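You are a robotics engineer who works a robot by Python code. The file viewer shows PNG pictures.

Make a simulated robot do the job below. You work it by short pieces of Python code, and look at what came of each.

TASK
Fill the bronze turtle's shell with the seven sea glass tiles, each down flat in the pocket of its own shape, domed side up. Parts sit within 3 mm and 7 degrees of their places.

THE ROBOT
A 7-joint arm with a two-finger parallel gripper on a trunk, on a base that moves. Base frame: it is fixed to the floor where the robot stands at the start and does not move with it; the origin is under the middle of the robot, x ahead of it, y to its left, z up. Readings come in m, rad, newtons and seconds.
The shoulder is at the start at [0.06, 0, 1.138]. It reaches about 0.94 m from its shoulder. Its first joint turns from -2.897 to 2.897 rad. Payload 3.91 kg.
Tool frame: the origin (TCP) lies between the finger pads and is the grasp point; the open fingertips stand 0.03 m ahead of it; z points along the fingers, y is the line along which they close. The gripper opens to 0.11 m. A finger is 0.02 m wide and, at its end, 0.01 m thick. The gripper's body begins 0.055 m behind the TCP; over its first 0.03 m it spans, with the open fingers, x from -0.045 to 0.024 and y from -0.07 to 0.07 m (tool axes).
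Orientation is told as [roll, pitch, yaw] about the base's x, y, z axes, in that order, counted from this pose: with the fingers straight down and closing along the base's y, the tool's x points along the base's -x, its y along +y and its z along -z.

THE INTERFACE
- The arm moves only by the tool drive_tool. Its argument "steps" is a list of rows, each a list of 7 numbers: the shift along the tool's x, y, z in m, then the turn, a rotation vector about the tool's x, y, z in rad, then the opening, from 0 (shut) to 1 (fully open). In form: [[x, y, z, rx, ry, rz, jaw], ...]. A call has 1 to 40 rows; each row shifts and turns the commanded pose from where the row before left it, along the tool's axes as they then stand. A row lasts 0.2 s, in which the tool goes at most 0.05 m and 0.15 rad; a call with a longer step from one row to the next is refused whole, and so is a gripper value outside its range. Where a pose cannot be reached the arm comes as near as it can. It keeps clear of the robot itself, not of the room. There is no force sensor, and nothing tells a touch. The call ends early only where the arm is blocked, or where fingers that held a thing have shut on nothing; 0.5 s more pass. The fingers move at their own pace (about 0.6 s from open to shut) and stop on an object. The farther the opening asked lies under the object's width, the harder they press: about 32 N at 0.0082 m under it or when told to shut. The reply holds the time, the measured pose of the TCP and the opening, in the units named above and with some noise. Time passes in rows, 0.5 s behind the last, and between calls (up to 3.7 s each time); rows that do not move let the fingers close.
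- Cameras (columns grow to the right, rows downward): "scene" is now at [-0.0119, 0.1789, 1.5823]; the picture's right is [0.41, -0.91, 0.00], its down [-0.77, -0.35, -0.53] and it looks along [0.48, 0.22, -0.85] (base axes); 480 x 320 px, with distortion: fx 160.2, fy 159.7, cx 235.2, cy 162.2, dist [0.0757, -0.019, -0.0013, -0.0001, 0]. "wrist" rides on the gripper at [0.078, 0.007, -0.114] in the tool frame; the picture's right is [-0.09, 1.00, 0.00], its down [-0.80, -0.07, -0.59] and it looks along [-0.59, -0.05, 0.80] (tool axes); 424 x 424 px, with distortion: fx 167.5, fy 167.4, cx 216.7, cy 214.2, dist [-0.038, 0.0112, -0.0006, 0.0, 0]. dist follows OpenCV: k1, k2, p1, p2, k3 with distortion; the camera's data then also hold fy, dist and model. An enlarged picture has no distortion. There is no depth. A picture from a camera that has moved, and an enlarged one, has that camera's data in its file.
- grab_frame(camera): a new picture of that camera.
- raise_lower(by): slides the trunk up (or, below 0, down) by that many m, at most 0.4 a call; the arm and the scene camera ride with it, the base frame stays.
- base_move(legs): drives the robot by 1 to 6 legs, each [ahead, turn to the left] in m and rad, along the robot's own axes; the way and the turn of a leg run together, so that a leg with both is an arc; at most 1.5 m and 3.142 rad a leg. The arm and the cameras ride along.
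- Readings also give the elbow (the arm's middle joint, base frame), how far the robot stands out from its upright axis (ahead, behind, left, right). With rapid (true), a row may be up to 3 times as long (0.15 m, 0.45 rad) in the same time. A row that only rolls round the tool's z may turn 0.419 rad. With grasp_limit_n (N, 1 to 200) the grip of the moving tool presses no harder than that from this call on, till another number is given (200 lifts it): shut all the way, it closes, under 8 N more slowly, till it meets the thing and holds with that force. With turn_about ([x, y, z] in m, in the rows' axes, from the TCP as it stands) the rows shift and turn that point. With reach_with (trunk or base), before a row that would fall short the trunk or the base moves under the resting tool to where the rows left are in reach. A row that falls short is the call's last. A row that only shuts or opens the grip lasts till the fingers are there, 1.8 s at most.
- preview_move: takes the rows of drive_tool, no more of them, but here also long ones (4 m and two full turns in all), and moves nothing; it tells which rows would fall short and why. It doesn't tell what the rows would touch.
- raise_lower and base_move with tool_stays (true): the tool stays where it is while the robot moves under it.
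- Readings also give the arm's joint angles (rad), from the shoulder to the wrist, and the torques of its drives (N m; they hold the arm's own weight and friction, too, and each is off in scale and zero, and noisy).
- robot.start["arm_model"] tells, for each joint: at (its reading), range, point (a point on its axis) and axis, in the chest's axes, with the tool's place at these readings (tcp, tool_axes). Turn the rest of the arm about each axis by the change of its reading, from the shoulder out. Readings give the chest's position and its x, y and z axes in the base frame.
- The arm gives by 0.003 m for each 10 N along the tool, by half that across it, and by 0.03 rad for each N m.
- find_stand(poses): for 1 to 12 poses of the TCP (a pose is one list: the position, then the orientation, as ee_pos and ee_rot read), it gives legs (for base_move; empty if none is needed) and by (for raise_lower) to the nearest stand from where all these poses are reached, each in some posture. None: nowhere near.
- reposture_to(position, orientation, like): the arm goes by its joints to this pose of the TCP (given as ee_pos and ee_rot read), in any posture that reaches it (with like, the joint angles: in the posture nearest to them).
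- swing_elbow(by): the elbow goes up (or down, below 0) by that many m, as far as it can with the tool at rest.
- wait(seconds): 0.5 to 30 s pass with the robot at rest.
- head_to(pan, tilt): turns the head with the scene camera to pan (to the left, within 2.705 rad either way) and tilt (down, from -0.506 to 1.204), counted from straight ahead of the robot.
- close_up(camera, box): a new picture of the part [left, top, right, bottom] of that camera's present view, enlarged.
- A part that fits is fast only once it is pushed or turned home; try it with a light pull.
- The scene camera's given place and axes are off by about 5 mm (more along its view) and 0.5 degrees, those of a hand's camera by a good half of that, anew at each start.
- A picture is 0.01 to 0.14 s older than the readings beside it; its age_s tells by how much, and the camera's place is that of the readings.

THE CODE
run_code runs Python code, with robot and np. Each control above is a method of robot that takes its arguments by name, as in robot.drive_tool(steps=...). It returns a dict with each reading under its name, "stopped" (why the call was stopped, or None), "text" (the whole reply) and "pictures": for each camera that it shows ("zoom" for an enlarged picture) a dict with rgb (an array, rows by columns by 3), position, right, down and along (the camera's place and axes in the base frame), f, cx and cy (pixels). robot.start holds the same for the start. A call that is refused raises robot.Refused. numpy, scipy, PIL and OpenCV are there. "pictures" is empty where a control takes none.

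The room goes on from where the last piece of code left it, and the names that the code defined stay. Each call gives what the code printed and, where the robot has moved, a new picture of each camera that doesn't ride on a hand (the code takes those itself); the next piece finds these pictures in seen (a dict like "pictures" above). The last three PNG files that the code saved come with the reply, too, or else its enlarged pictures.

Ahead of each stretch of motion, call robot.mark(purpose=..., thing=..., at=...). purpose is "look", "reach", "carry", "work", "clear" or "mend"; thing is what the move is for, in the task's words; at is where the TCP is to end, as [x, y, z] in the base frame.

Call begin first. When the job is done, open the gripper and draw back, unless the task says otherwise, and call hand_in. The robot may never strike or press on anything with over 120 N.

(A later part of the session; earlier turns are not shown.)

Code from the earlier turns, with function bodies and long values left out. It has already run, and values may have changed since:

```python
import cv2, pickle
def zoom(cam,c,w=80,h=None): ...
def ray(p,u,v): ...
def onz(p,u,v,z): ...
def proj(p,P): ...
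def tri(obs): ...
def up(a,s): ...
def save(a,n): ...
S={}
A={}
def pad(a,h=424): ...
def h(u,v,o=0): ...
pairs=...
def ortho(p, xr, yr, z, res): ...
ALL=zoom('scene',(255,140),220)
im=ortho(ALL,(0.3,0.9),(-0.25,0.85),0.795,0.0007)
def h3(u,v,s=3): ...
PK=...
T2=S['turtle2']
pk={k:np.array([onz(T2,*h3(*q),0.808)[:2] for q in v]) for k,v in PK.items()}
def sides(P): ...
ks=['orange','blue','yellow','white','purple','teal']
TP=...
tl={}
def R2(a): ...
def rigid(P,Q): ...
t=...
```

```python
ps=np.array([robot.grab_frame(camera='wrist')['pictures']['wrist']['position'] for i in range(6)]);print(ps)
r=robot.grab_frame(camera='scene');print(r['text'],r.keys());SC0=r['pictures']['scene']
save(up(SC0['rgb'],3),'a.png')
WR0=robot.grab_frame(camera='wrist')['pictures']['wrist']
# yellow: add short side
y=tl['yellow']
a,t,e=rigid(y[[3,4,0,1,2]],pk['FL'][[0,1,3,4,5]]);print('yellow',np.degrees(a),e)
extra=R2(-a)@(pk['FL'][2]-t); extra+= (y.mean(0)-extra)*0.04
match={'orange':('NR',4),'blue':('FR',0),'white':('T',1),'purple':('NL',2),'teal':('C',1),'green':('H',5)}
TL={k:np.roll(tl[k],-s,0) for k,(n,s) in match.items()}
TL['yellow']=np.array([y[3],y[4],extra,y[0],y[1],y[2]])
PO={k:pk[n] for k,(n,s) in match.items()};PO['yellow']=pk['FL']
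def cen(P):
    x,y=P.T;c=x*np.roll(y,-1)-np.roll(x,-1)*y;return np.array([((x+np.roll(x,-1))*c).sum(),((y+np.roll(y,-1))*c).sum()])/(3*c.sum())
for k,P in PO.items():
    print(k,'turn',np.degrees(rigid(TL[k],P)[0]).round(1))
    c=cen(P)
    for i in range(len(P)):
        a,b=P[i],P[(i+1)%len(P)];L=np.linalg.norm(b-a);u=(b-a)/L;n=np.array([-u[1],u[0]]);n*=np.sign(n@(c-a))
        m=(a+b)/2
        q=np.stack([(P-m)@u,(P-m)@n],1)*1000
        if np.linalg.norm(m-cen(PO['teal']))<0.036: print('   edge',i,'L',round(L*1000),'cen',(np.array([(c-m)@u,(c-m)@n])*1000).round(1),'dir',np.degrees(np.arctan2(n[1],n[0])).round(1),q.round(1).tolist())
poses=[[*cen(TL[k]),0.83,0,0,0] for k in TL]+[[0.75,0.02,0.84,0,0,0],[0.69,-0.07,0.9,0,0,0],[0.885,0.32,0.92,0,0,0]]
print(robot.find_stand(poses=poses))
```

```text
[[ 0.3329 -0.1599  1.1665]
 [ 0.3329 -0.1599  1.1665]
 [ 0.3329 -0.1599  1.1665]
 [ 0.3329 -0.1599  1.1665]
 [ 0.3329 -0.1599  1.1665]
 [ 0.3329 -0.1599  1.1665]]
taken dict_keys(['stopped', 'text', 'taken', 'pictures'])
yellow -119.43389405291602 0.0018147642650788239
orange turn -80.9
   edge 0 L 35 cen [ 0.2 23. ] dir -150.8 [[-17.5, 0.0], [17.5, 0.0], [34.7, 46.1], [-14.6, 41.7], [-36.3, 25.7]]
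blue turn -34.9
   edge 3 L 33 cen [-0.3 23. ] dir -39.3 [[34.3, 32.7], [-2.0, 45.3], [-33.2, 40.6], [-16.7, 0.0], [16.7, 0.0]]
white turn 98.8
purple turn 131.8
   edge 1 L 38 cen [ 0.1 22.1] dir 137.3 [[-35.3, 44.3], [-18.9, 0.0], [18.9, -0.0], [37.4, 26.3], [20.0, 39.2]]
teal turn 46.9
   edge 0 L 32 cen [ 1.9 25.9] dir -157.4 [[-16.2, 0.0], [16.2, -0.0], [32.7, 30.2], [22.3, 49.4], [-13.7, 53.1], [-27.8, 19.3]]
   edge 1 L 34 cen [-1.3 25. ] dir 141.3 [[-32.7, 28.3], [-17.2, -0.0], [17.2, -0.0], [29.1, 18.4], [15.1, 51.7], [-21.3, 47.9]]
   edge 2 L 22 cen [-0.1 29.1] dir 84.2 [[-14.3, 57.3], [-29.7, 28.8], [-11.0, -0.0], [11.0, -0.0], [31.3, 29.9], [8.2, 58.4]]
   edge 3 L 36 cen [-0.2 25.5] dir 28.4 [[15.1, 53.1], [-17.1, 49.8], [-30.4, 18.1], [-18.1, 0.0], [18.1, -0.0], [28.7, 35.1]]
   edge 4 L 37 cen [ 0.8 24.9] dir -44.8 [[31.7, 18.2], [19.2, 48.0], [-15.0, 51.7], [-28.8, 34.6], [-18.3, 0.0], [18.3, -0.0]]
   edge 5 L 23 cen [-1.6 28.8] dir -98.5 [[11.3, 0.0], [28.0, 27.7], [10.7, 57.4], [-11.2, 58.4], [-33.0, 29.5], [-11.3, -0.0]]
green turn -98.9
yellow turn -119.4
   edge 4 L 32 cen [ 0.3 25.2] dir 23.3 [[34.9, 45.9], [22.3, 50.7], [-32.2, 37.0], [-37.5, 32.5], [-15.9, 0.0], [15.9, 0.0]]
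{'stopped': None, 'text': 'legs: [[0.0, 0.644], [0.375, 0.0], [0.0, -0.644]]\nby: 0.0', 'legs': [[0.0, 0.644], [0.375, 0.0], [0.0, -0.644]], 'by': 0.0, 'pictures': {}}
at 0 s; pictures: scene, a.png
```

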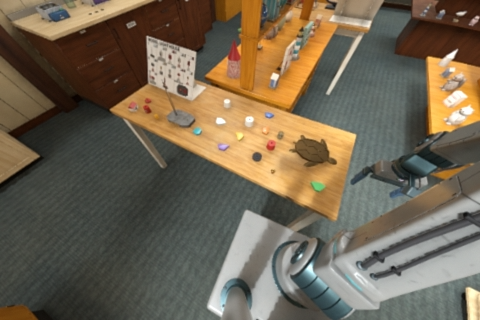

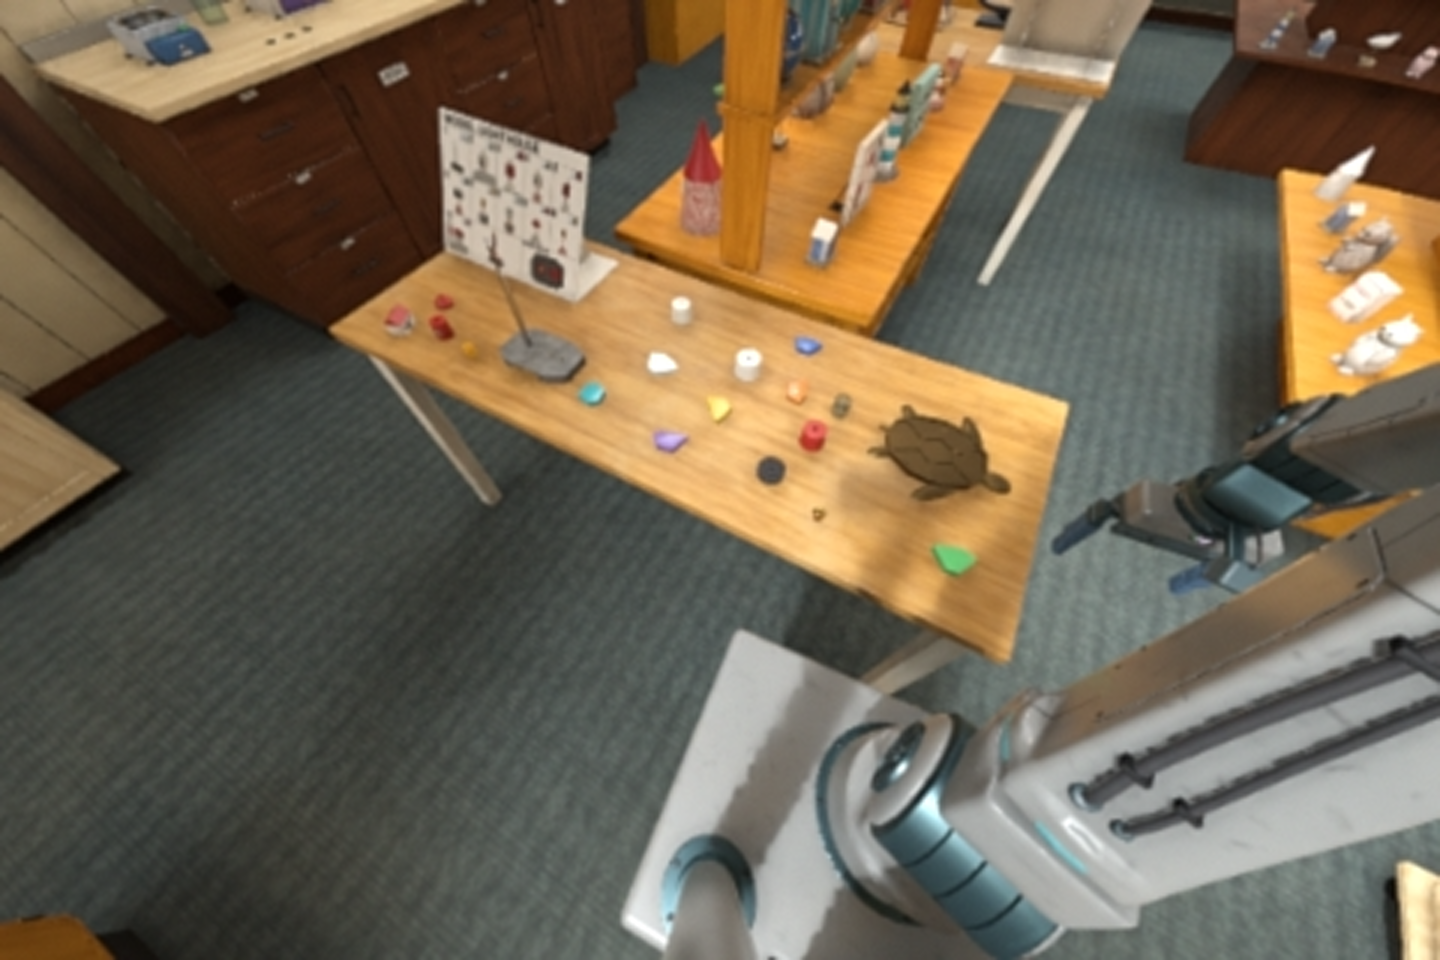

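```python
for z in [0.3,0.6,0.8,0.9,0.95,0.98]:
    print(z,[onz(SC0,*h3(*q),z)[:2].round(3).tolist() for q in [(740,630),(622,920),(708,885),(820,790)]])
print('legfoot',onz(SC0,*h3(490,503),0))
for z in [0,0.2,0.3,0.5,0.8]:
    print(z,[onz(WR0,*q,z)[:2].round(3).tolist() for q in [(201,68),(302,58),(218,102)]])
save(up(WR0['rgb'],2),'a.png')
save(up(zoom('wrist',(250,90),180)['rgb'],2),'b.png')
save(up(zoom('scene',(270,255),190)['rgb'],2),'c.png')
```

```text
0.3 [[0.35, 0.244], [-0.262, 0.248], [-0.147, 0.115], [0.099, -0.046]]
0.6 [[0.265, 0.229], [-0.203, 0.232], [-0.115, 0.13], [0.073, 0.006]]
0.8 [[0.209, 0.219], [-0.164, 0.221], [-0.094, 0.14], [0.056, 0.042]]
0.9 [[0.18, 0.214], [-0.145, 0.216], [-0.084, 0.145], [0.047, 0.059]]
0.95 [[0.166, 0.211], [-0.135, 0.213], [-0.078, 0.148], [0.043, 0.068]]
0.98 [[0.158, 0.21], [-0.129, 0.211], [-0.075, 0.149], [0.04, 0.073]]
legfoot [0.4955 1.2968 0.    ]
0 [[0.22, -0.235], [0.223, 0.296], [0.381, -0.157]]
0.2 [[0.239, -0.222], [0.242, 0.217], [0.373, -0.157]]
0.3 [[0.249, -0.215], [0.252, 0.178], [0.369, -0.158]]
0.5 [[0.268, -0.203], [0.27, 0.1], [0.36, -0.158]]
0.8 [[0.297, -0.183], [0.299, -0.017], [0.348, -0.159]]
at 0 s; pictures: a.png, b.png, c.png
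```

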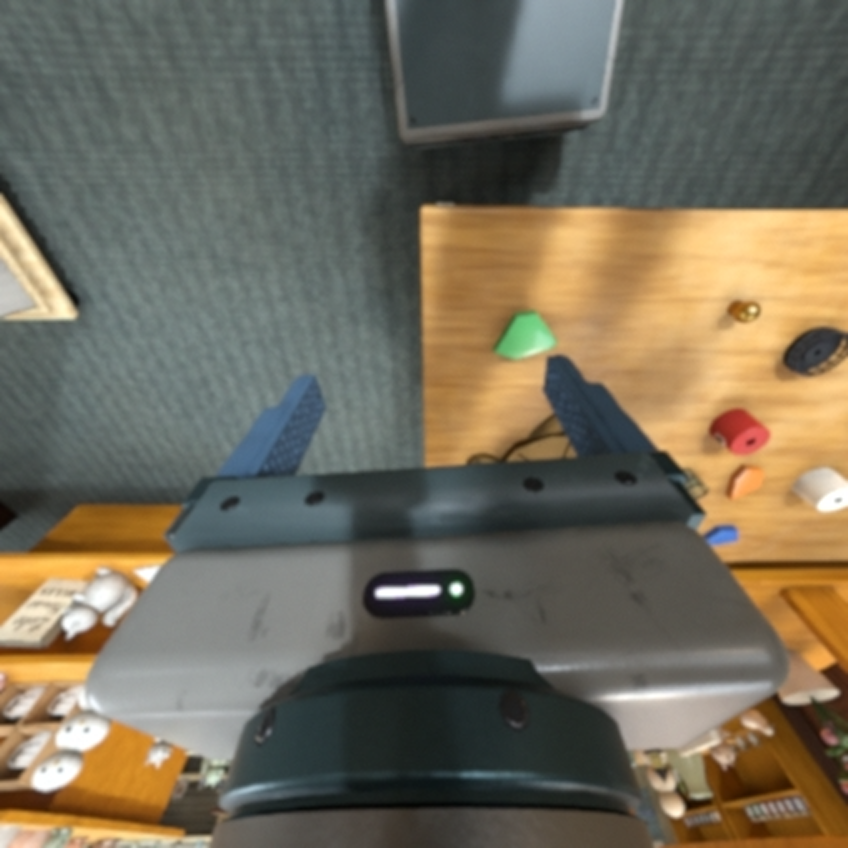

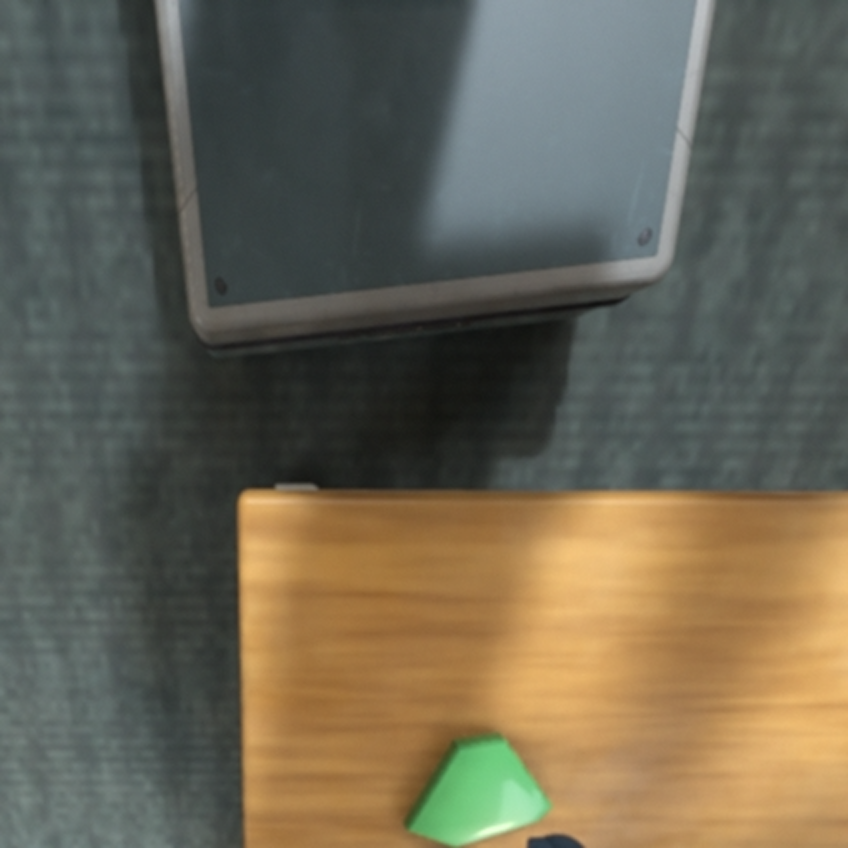

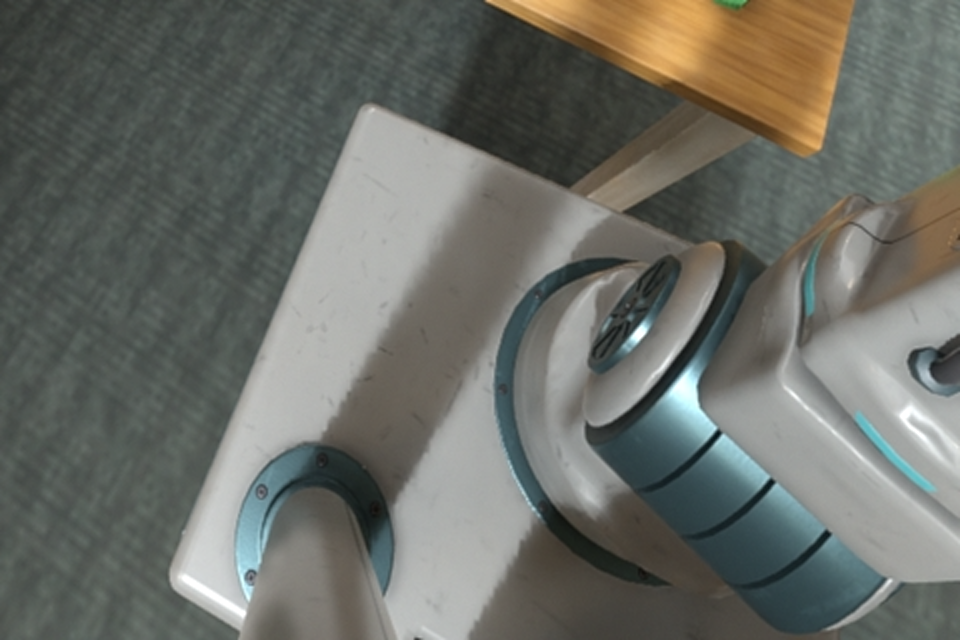

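```python
A['w_far']=zoom('wrist',(372,252),60)
robot.mark(purpose="reach",thing="sea glass tiles",at=[0.575,0.08,1.056])
r=robot.base_move(legs=[[0,1.3],[0.155,0],[0.169,-1.3]])
print(r['text']);last=r
```

```text
time: 7.7
ee_pos: [0.5872, 0.0747, 1.0561]
ee_rot: [-0.001, -0.001, -0.01]
opening: 0.1097
joint angles: [0.339, 0.243, -0.112, 2.18, 0.04, 0.721, -0.48]
joint torques: [0.26, -16.33, -0.79, -8.32, -0.01, 0.02, 0.0]
elbow: [0.3579, 0.1954, 1.4989]
trunk travel left (down, up): [-0.583, 0.027]
robot x, y, heading: [0.1812, 0.2443, -0.017]
stands out: [0.468, 0.252, 0.27, 0.258]
chest position: [0.1785, 0.243, 1.138]
chest axes: [[0.9999, -0.0116, 0.0003], [0.0116, 0.9999, -0.0002], [-0.0003, 0.0002, 1.0]]
head pan, tilt: [0.421, 1.012]
at 8 s; pictures: scene, 033_zoom.png
```

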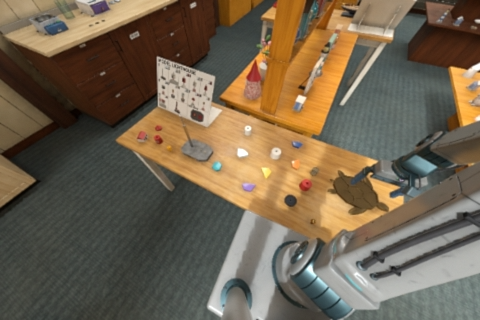

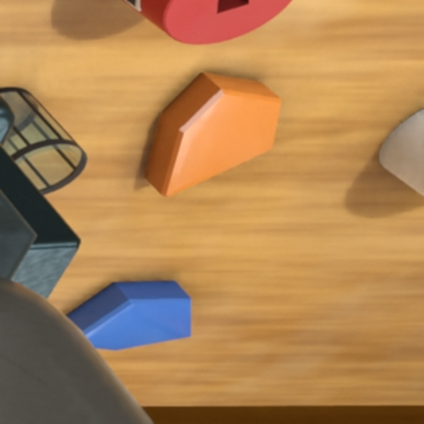

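```python
def zoom_on(cam,pts,margin=1.25,minw=30,full=None):
    f=full or robot.grab_frame(camera=cam)['pictures'][cam]
    uv=proj(f,pts);lo,hi=uv.min(0),uv.max(0);c=(lo+hi)/2
    H,W=f['rgb'].shape[:2]
    w=max((hi-lo)[0],(hi-lo)[1]*W/H)*margin;w=min(max(w,minw),W-1);hh=w*H/W
    if c[0]<0 or c[1]<0 or c[0]>W or c[1]>H: return None
    c=np.clip(c,[w/2,hh/2],[W-w/2,H-hh/2])
    return zoom(cam,c,w)
def P3(P,z): return np.c_[P,np.full(len(P),z)]
SC1=robot.grab_frame(camera='scene')['pictures']['scene'];WR1=robot.grab_frame(camera='wrist')['pictures']['wrist']
print({k:v for k,v in WR1.items() if k!='rgb'});print({k:v for k,v in SC1.items() if k!='rgb'})
allp=np.vstack(list(PO.values()))
S1={k:zoom_on('scene',P3(TL[k],.8),full=SC1,minw=26) for k in TL if k!='green'}
S1['turtle']=zoom_on('scene',P3(allp,.807),full=SC1)
W1={k:zoom_on('wrist',P3(TL[k],.8),full=WR1,minw=50) for k in ['green','orange','blue','yellow']}
W1['turtle']=zoom_on('wrist',P3(allp,.807),full=WR1)
save(up(WR1['rgb'],2),'a.png');save(up(W1['turtle']['rgb'],3),'b.png')
F1=zoom('scene',(385,182),80)
save(up(np.vstack([S1['turtle']['rgb'],F1['rgb']]),2),'c.png')
```

```text
{'position': array([0.5098, 0.081 , 1.1687]), 'right': array([0.0987, 0.9951, 0.0004]), 'down': array([ 0.7999, -0.0796,  0.5948]), 'along': array([ 0.592 , -0.0584, -0.8039]), 'f': 167.5, 'cx': 216.7, 'cy': 214.2, 'fy': 167.4, 'dist': array([-0.038 ,  0.0112, -0.0006,  0.    ,  0.    ]), 'model': 'radial', 'age_s': 0.047}
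{'position': array([0.1688, 0.4222, 1.5823]), 'right': array([ 0.3981, -0.9173,  0.0003]), 'down': array([-0.7778, -0.3377, -0.5301]), 'along': array([ 0.4864,  0.2108, -0.8479]), 'f': 160.2, 'cx': 235.2, 'cy': 162.2, 'fy': 159.7, 'dist': array([ 0.0757, -0.019 , -0.0013, -0.0001,  0.    ]), 'model': 'radial', 'age_s': 0.025}
at 8 s; pictures: a.png, b.png, c.png
```

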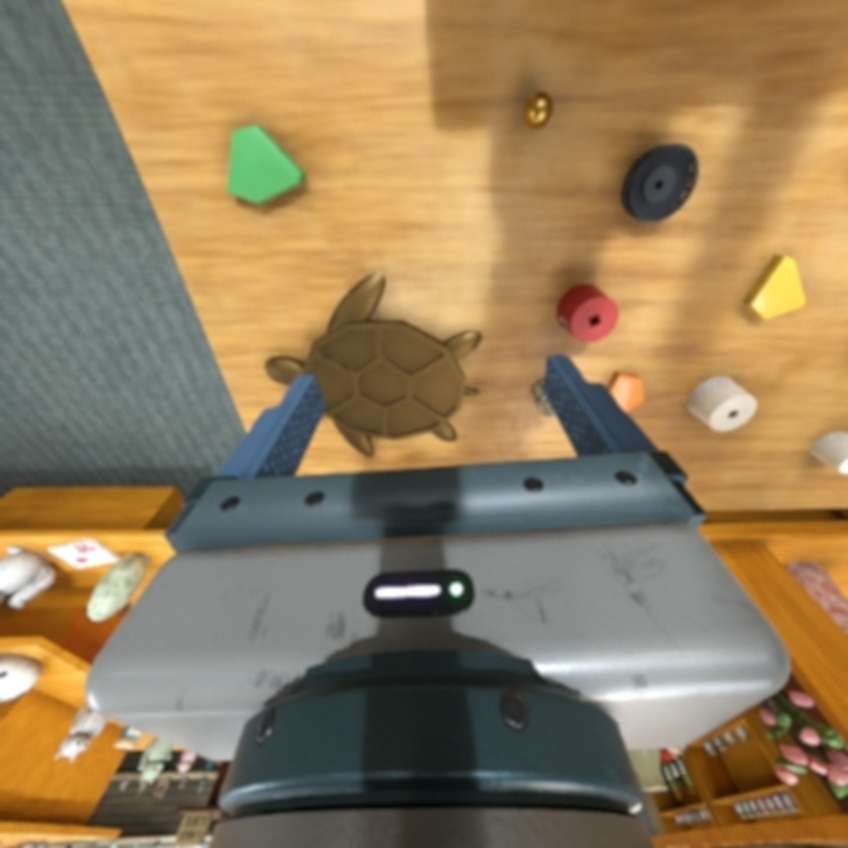

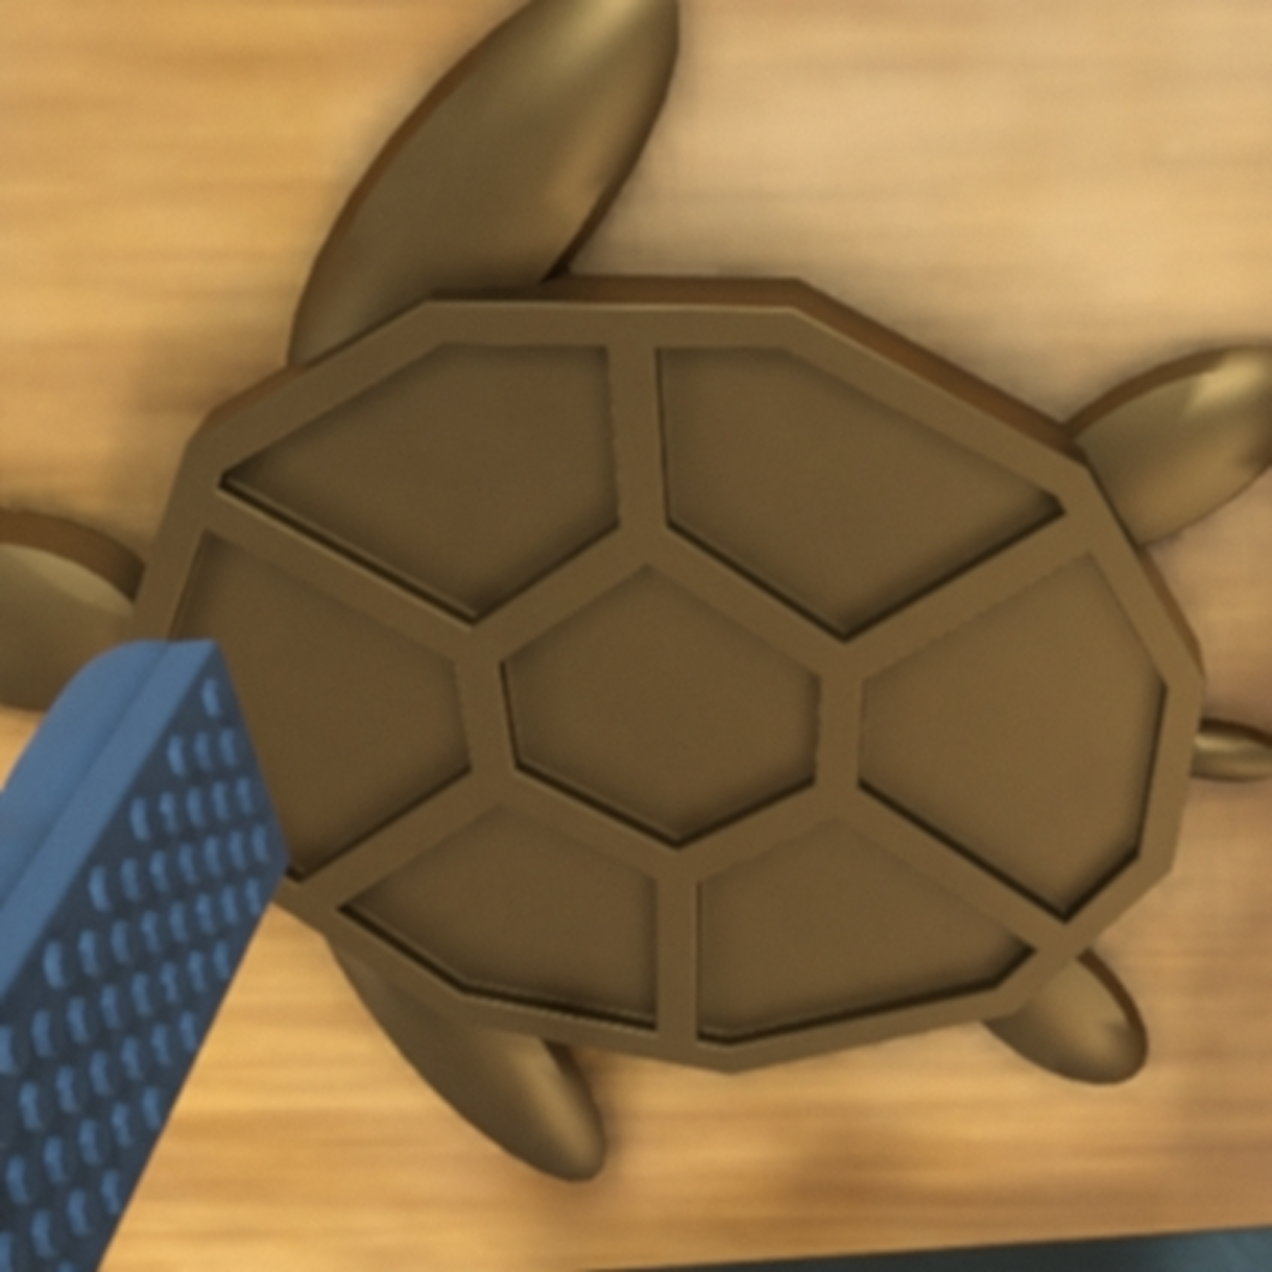

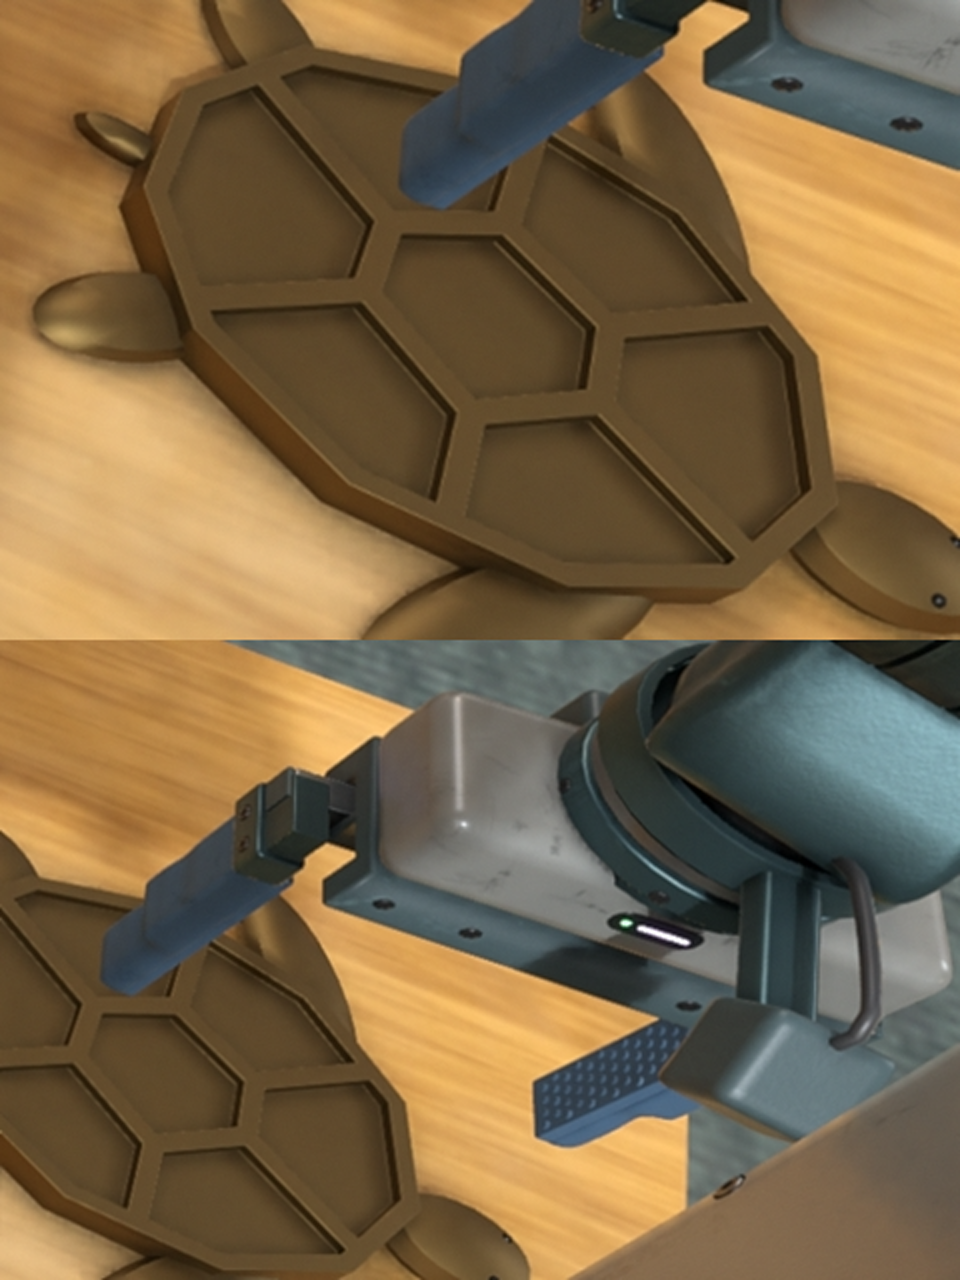

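```python
FW=[zoom('wrist',(152,200),50),zoom('wrist',(282,192),50)]
FS=[zoom('scene',(358,180),20),zoom('scene',(394,194),20)]
save(up(np.hstack([f['rgb'] for f in FW]),2),'a.png');save(up(np.hstack([f['rgb'] for f in FS]),2),'b.png')
save(up(np.hstack([W1['green']['rgb'],W1['yellow']['rgb']]),2),'c.png')
print(robot.preview_move(steps=[[0,0,0,0,0,0,1]]))
```

```text
{'stopped': None, 'text': 'every row is in reach', 'every row is in reach': '', 'pictures': {}}
at 8 s; pictures: scene, a.png, b.png, c.png
```

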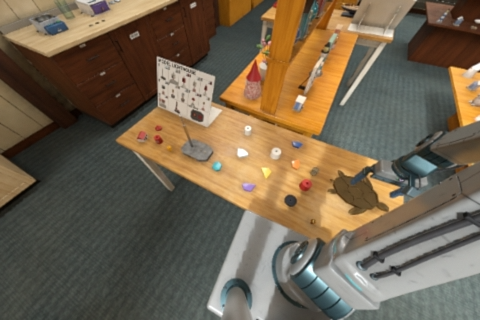

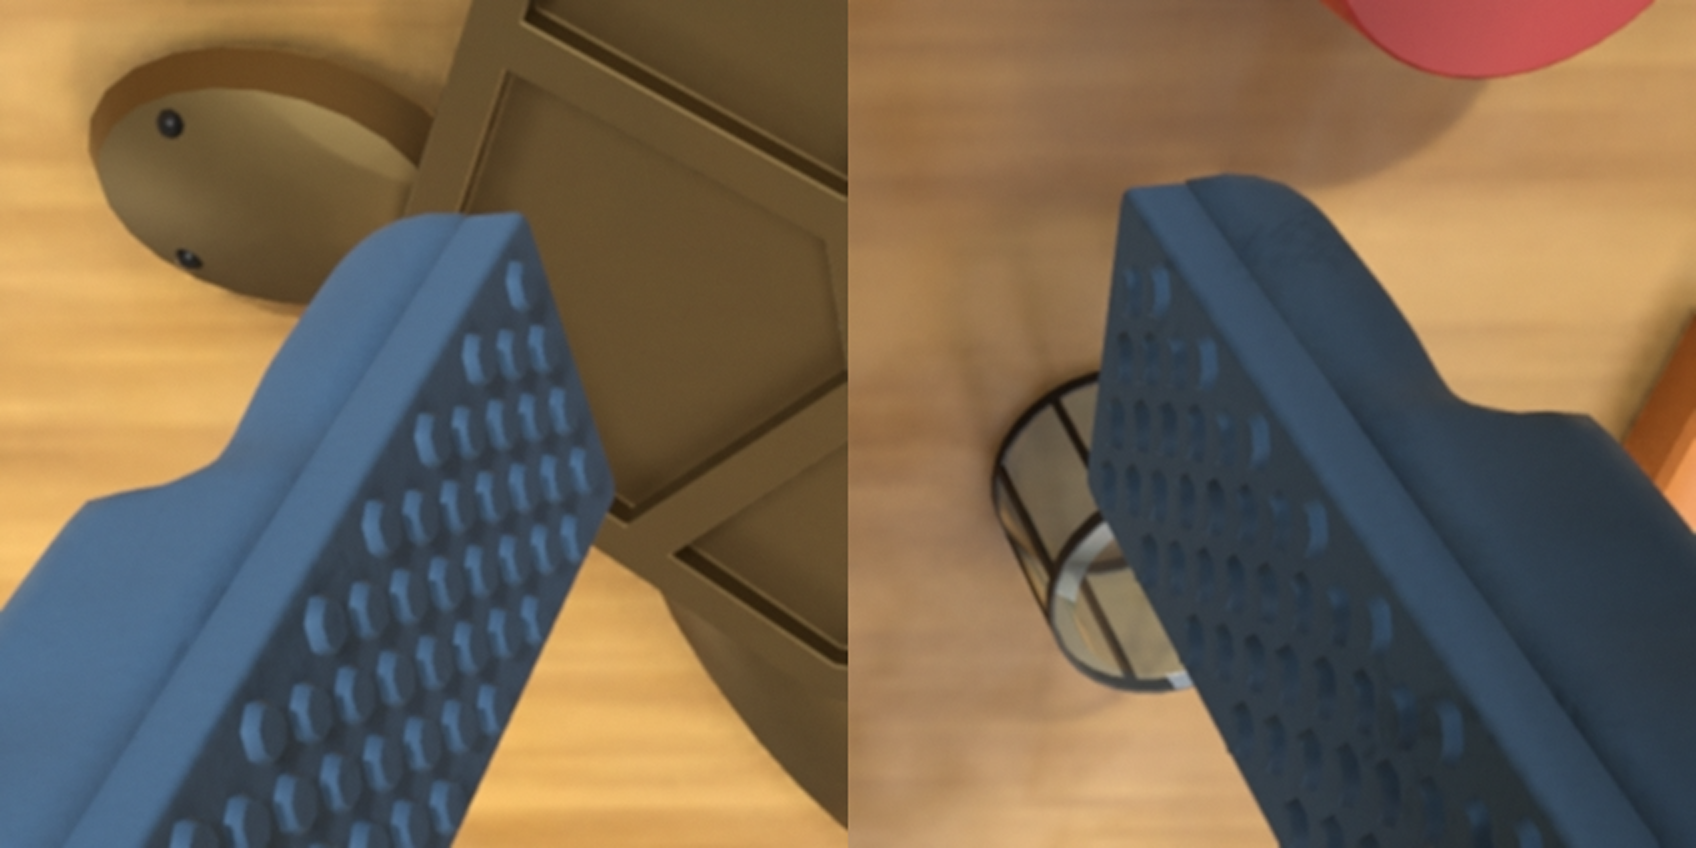

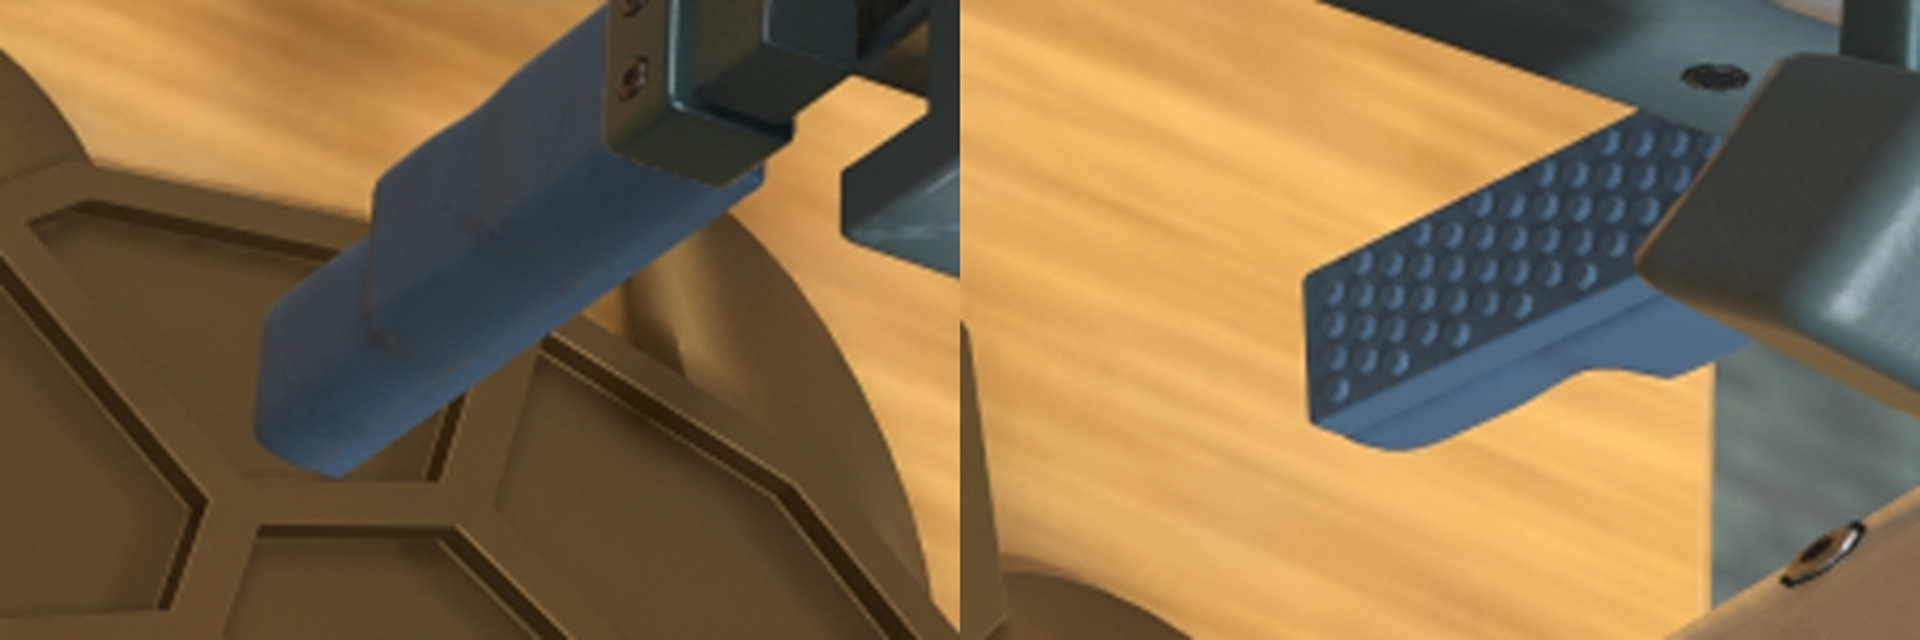

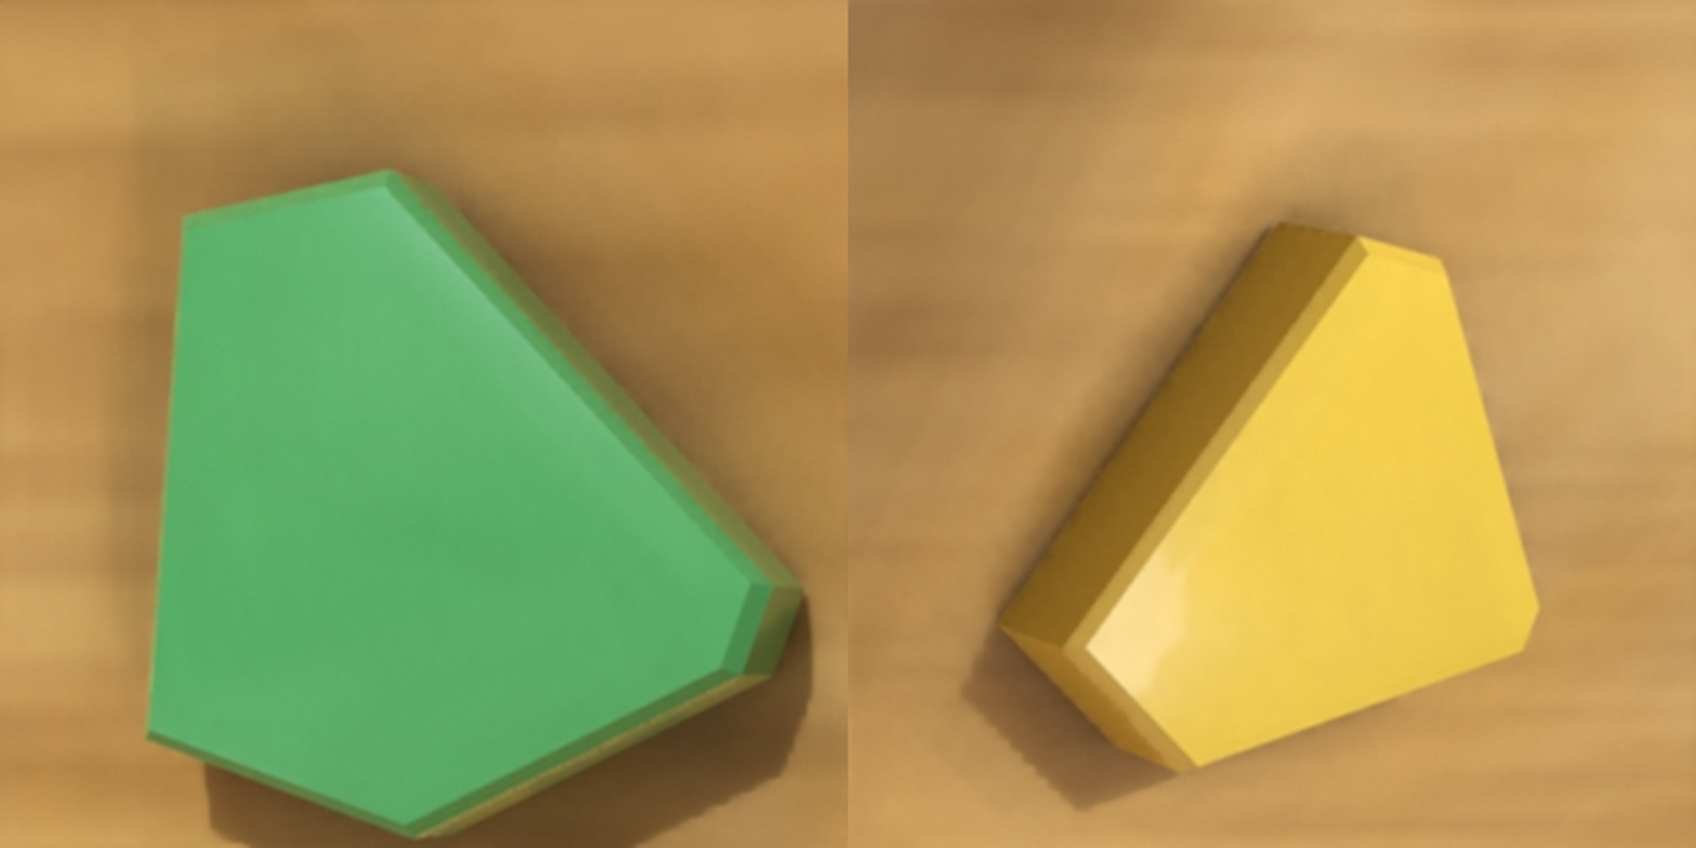

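```python
from scipy.spatial.transform import Rotation as Rot
from scipy.optimize import least_squares
from scipy.ndimage import map_coordinates, gaussian_filter1d
R0=np.diag([-1.,1,-1])
def Rtool(rpy): return Rot.from_euler('xyz',rpy).as_matrix()@R0
def rv(v): return cv2.Rodrigues(np.asarray(v,float))[0]
def camR(p):
    M=np.stack([p['right'],p['down'],p['along']],1);u,s,vt=np.linalg.svd(M);return u@vt
ST={0:dict(p=np.array(robot.start['ee_pos']),R=Rtool(robot.start['ee_rot'])),1:dict(p=np.array(last['ee_pos']),R=Rtool(last['ee_rot']))}
Rwc=ST[0]['R'].T@camR(WR0); twc=np.array([0.078,0.006,-0.113])
SS={0:(np.array(SC0['position']),camR(SC0)),1:(np.array(SC1['position']),camR(SC1))}
V={};PR={}
def addv(n,v,s=None):
    V[n]=np.array(v,float)
    if s is not None: PR[n]=(np.array(v,float),np.array(s,float))
addv('wc',np.zeros(6),[.003]*3+[.006]*3);addv('sc',np.zeros(6),[.005,.005,.008]+[.009]*3)
for i in (0,1):
    addv(('t',i),np.zeros(6),[.0006]*3+[.0015]*3);addv(('s',i),np.zeros(6),[.001]*3+[.001]*3)
addv('g',[.792,.011,.807,.0045,.0012,.0012],[.02,.003,.02,.002,.001,.001]) # table, wall, rim, depth, chamfer h, chamfer inset
addv('f',[.0554,.0097],[.0004,.0005])
for k in TL: addv(('tile',k),TL[k],.05);addv(('pk',k),PO[k],.05)
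OUTpx=[(191,265),(286,117),(516,53),(853,116),(1133,289),(1321,528),(1313,748),(1122,870),(819,865),(473,715),(239,478)]
addv('out',[onz(T2,*h3(*q),.808)[:2] for q in OUTpx],.05)
def toolpose(V,i):
    d=V[('t',i)];return ST[i]['p']+d[:3],rv(d[3:])@ST[i]['R']
def wcam(V): return twc+V['wc'][:3],Rwc@rv(V['wc'][3:])
def campose(V,c):
    if c[0]=='w':
        p,R=toolpose(V,c[1]);t,Rc=wcam(V);return p+R@t,R@Rc
    p,R=SS[c[1]];d=V['sc']+V[('s',c[1])];return p+R@d[:3],R@rv(d[3:])
def inset(P,d):
    c=P.mean(0);E=np.roll(P,-1,0)-P;N=np.stack([-E[:,1],E[:,0]],1);N/=np.linalg.norm(N,axis=1)[:,None];N*=np.sign(N[0]@(c-P[0]))
    Np=np.roll(N,1,0);return P+d*(N+Np)/(1+(N*Np).sum(1))[:,None]
def geom(V,g):
    zt,hw,zr,dp,hc,ic=V['g']
    if g[0]=='bot': return P3(V[('tile',g[1])],zt)
    if g[0]=='top': return P3(V[('tile',g[1])],zt+hw)
    if g[0]=='cha': return P3(inset(V[('tile',g[1])],ic),zt+hw+hc)
    if g[0]=='rim': return P3(V[('pk',g[1])],zr)
    if g[0]=='flo': return P3(V[('pk',g[1])],zr-dp)
    if g[0]=='out': return P3(V['out'],zr)
    if g[0]=='outb': return P3(V['out'],zt)
    if g[0]=='pt': return V[g][None]
    if g[0]=='fin':
        a,w=V['f'];p,R=toolpose(V,g[1]);return np.array([[w,-a,.03],[-w,-a,.03],[w,a,.03],[-w,a,.03]])@R.T+p
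def nrm(p,uv):
    uv=np.atleast_2d(uv);d=np.c_[(uv[:,0]-p['cx'])/p['f'],(uv[:,1]-p['cy'])/p['f'],np.ones(len(uv))];return d/np.linalg.norm(d,axis=1)[:,None]
def cal(p,c):
    o,R=campose(V,c);q=dict(p);q.update(position=o,right=R[:,0],down=R[:,1],along=R[:,2]);return q
PO_=[];EO={}
def addp(c,p,g,idx,uv,s=1.0): PO_.append((c,g,np.array(idx),nrm(p,uv),s/p['f']))
def resid(V,detail=False):
    C={};G={};out=[];names=[]
    def gc(c):
        if c not in C: C[c]=campose(V,c)
        return C[c]
    def gg(g):
        if g not in G: G[g]=geom(V,g)
        return G[g]
    for c,g,idx,d,s in PO_:
        o,R=gc(c);X=(gg(g)[idx]-o)@R;out.append(((X[:,:2]/X[:,2:]-d[:,:2]/d[:,2:])/s).ravel());names.append(('P',c,g))
    for key,(c,g,idx,d,s) in EO.items():
        o,R=gc(c);X=(gg(g)-o)@R;a=X[idx];b=X[(idx+1)%len(X)]
        n=a[:,[1,2,0]]*b[:,[2,0,1]]-a[:,[2,0,1]]*b[:,[1,2,0]]
        e=(n*d).sum(1)/d[:,2]/np.hypot(n[:,0],n[:,1])/s
        out.append(e if detail else np.sign(e)*np.sqrt(4*np.log1p(e*e/4)));names.append(('E',)+key)
    for n,(v,s) in PR.items(): out.append(((V[n]-v)/s).ravel());names.append(('pr',n))
    return list(zip(names,out)) if detail else np.concatenate(out)
def solve(keys=None,it=15):
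    keys=keys or list(V)
    def un(x):
        W=dict(V);i=0
        for k in keys: n=V[k].size;W[k]=x[i:i+n].reshape(V[k].shape);i+=n
        return W
    s=least_squares(lambda x:resid(un(x)),np.concatenate([V[k].ravel() for k in keys]),x_scale=.001,max_nfev=it)
    V.update(un(s.x));sd=np.sqrt(np.diag(np.linalg.inv(s.jac.T@s.jac)))
    print('cost',round(s.cost,1),'n',len(s.fun));return un(sd)
nm={'C':'teal','T':'white','FL':'yellow','FR':'blue','H':'green','NR':'orange','NL':'purple'}
for n,v in PK.items(): addp(('s',0),T2,('rim',nm[n]),range(len(v)),[h3(*q) for q in v],1.5)
addp(('s',0),T2,('out',),range(11),[h3(*q) for q in OUTpx],1.5)
for k,idx,px in [('teal',range(6),[(814,785),(679,848),(515,768),(500,661),(649,563),(821,677)]),('white',[0,1,2,3,5],[(1168,687),(1140,857),(1068,922),(859,786),(1091,549)]),
 ('yellow',[0,1,2,3],[(1038,950),(997,986),(731,1044),(696,1038)]),('blue',[0,1,2],[(657,1031),(464,993),(336,908)]),('green',[0,1,4],[(472,771),(298,884),(207,531)]),
 ('orange',range(5),[(620,526),(474,625),(218,487),(440,343),(608,346)]),('purple',range(5),[(1067,514),(847,642),(666,524),(656,347),(786,349)])]:
    addp(('w',1),W1['turtle'],('rim',k),idx,[h3(*q) for q in px],1.5)
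for k,idx,px in [('teal',[0,1,2,3],[(399,235),(502,234),(596,327),(587,389)]),('white',[2,3],[(259,85),(374,222)]),('green',[0,1,3],[(624,338),(769,325),(811,489)]),('orange',[0,1,2],[(484,424),(597,415),(737,562)]),('purple',[0,1,2,3],[(211,311),(360,302),(456,413),(438,501)])]:
    addp(('s',1),S1['turtle'],('rim',k),idx,[h(*q) for q in px],1.5)
# green order in TL: E,D,C,B,A,F
addp(('s',0),S['green'],('top','green'),range(6),[h(*pairs[q][1]) for q in 'EDCBAF'],2)
addp(('w',0),A['w_green'],('top','green'),range(6),[h(*pairs[q][2],960) for q in 'EDCBAF'],2)
addp(('w',1),W1['green'],('top','green'),range(6),[h(*q) for q in [(395,169),(775,584),(743,674),(414,837),(146,741),(183,214)]],2)
addp(('s',0),S['green'],('bot','green'),[0,5],[h(*pairs[q][1]) for q in ['Eb','Fb']],2)
addp(('w',0),A['w_green'],('bot','green'),[0,5],[h(*pairs[q][2],960) for q in ['Eb','Fb']],2)
addp(('w',1),W1['yellow'],('top','yellow'),[0,4,5],[h(*q,848) for q in [(1356,236),(1183,773),(1061,649)]],2)
addp(('w',1),W1['yellow'],('bot','yellow'),[0,5],[h(*q,848) for q in [(1280,222),(1000,625)]],2)
for k in TP: addp(('s',0),S[k],('top',k),range(len(TL[k])),proj(S[k],P3(TL[k],.803)),3)
for k in ['red','blk']:
    n,a,b=pairs[k];addv(('pt',k),tri([(A['s_red'],*h(*a)),(A['w_red'],*h(*b,960))])[0])
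    addp(('s',0),A['s_red'],('pt',k),[0],h(*a),.7);addp(('w',0),A['w_red'],('pt',k),[0],h(*b,960),.7)
addp(('w',1),FW[0],('fin',1),[0,1],[h(523,212),h(616,497)],1);addp(('w',1),FW[1],('fin',1),[2,3],[h(1124,189,848),h(1087,479,848)],1)
addp(('s',1),FS[1],('fin',1),[0,1],[h(1310,423,960),h(1302,275,960)],1)
sd=solve()
for k in ['wc','sc','g','f',('t',0),('t',1),('s',0),('s',1)]: print(k,V[k],sd[k])
print([(n[1:],round(float(np.sqrt((e**2).mean())),1)) for n,e in resid(V,True) if n[0]=='P'])
```

```text
cost 22.3 n 556
wc [ 0.0014  0.0012 -0.0029  0.0025  0.0054  0.0057] [0.0007 0.0005 0.0009 0.0034 0.0024 0.001 ]
sc [-0.0016 -0.0064 -0.0003  0.0057 -0.0015  0.0013] [0.0026 0.0025 0.0025 0.0029 0.003  0.002 ]
g [0.8002 0.0106 0.8143 0.0045 0.0012 0.0012] [0.0015 0.0005 0.0017 0.002  0.001  0.001 ]
f [0.0554 0.0096] [0.0003 0.0001]
('t', 0) [-0.0001  0.0003  0.      0.0001  0.0004  0.0006] [0.0005 0.0005 0.0006 0.0014 0.0014 0.0013]
('t', 1) [-0.     -0.0004 -0.0001 -0.0006 -0.0001  0.0002] [0.0005 0.0005 0.0006 0.0013 0.0014 0.0013]
('s', 0) [-0.0001 -0.0001  0.0002 -0.      0.0001 -0.    ] [0.0009 0.0009 0.0009 0.0009 0.0009 0.0009]
('s', 1) [ 0.     -0.0002 -0.0002  0.0001 -0.0001  0.    ] [0.0009 0.0009 0.0009 0.0009 0.0009 0.0009]
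[((('s', 0), ('rim', 'teal')), 0.3), ((('s', 0), ('rim', 'white')), 0.3), ((('s', 0), ('rim', 'yellow')), 0.2), ((('s', 0), ('rim', 'blue')), 0.2), ((('s', 0), ('rim', 'green')), 0.3), ((('s', 0), ('rim', 'orange')), 0.3), ((('s', 0), ('rim', 'purple')), 0.3), ((('s', 0), ('out',)), 0.0), ((('w', 1), ('rim', 'teal')), 0.4), ((('w', 1), ('rim', 'white')), 0.4), ((('w', 1), ('rim', 'yellow')), 0.3), ((('w', 1), ('rim', 'blue')), 0.3), ((('w', 1), ('rim', 'green')), 0.3), ((('w', 1), ('rim', 'orange')), 0.4), ((('w', 1), ('rim', 'purple')), 0.2), ((('s', 1), ('rim', 'teal')), 0.2), ((('s', 1), ('rim', 'white')), 0.2), ((('s', 1), ('rim', 'green')), 0.1), ((('s', 1), ('rim', 'orange')), 0.3), ((('s', 1), ('rim', 'purple')), 0.3), ((('s', 0), ('top', 'green')), 0.2), ((('w', 0), ('top', 'green')), 0.3), ((('w', 1), ('top', 'green')), 0.5), ((('s', 0), ('bot', 'green')), 0.2), ((('w', 0), ('bot', 'green')), 0.2), ((('w', 1), ('top', 'yellow')), 0.1), ((('w', 1), ('bot', 'yellow')), 0.2), ((('s', 0), ('top', 'orange')), 0.0), ((('s', 0), ('top', 'blue')), 0.0), ((('s', 0), ('top', 'yellow')), 0.3), ((('s', 0), ('top', 'white')), 0.0), ((('s', 0), ('top', 'purple')), 0.0), ((('s', 0), ('top', 'teal')), 0.0), ((('s', 0), ('pt', 'red')), 0.2), ((('w', 0), ('pt', 'red')), 0.2), ((('s', 0), ('pt', 'blk')), 0.0), ((('w', 0), ('pt', 'blk')), 0.0), ((('w', 1), ('fin', 1)), 1.3), ((('w', 1), ('fin', 1)), 1.3), ((('s', 1), ('fin', 1)), 0.3)]
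at 8 s; pictures: none, as the robot has not moved
```

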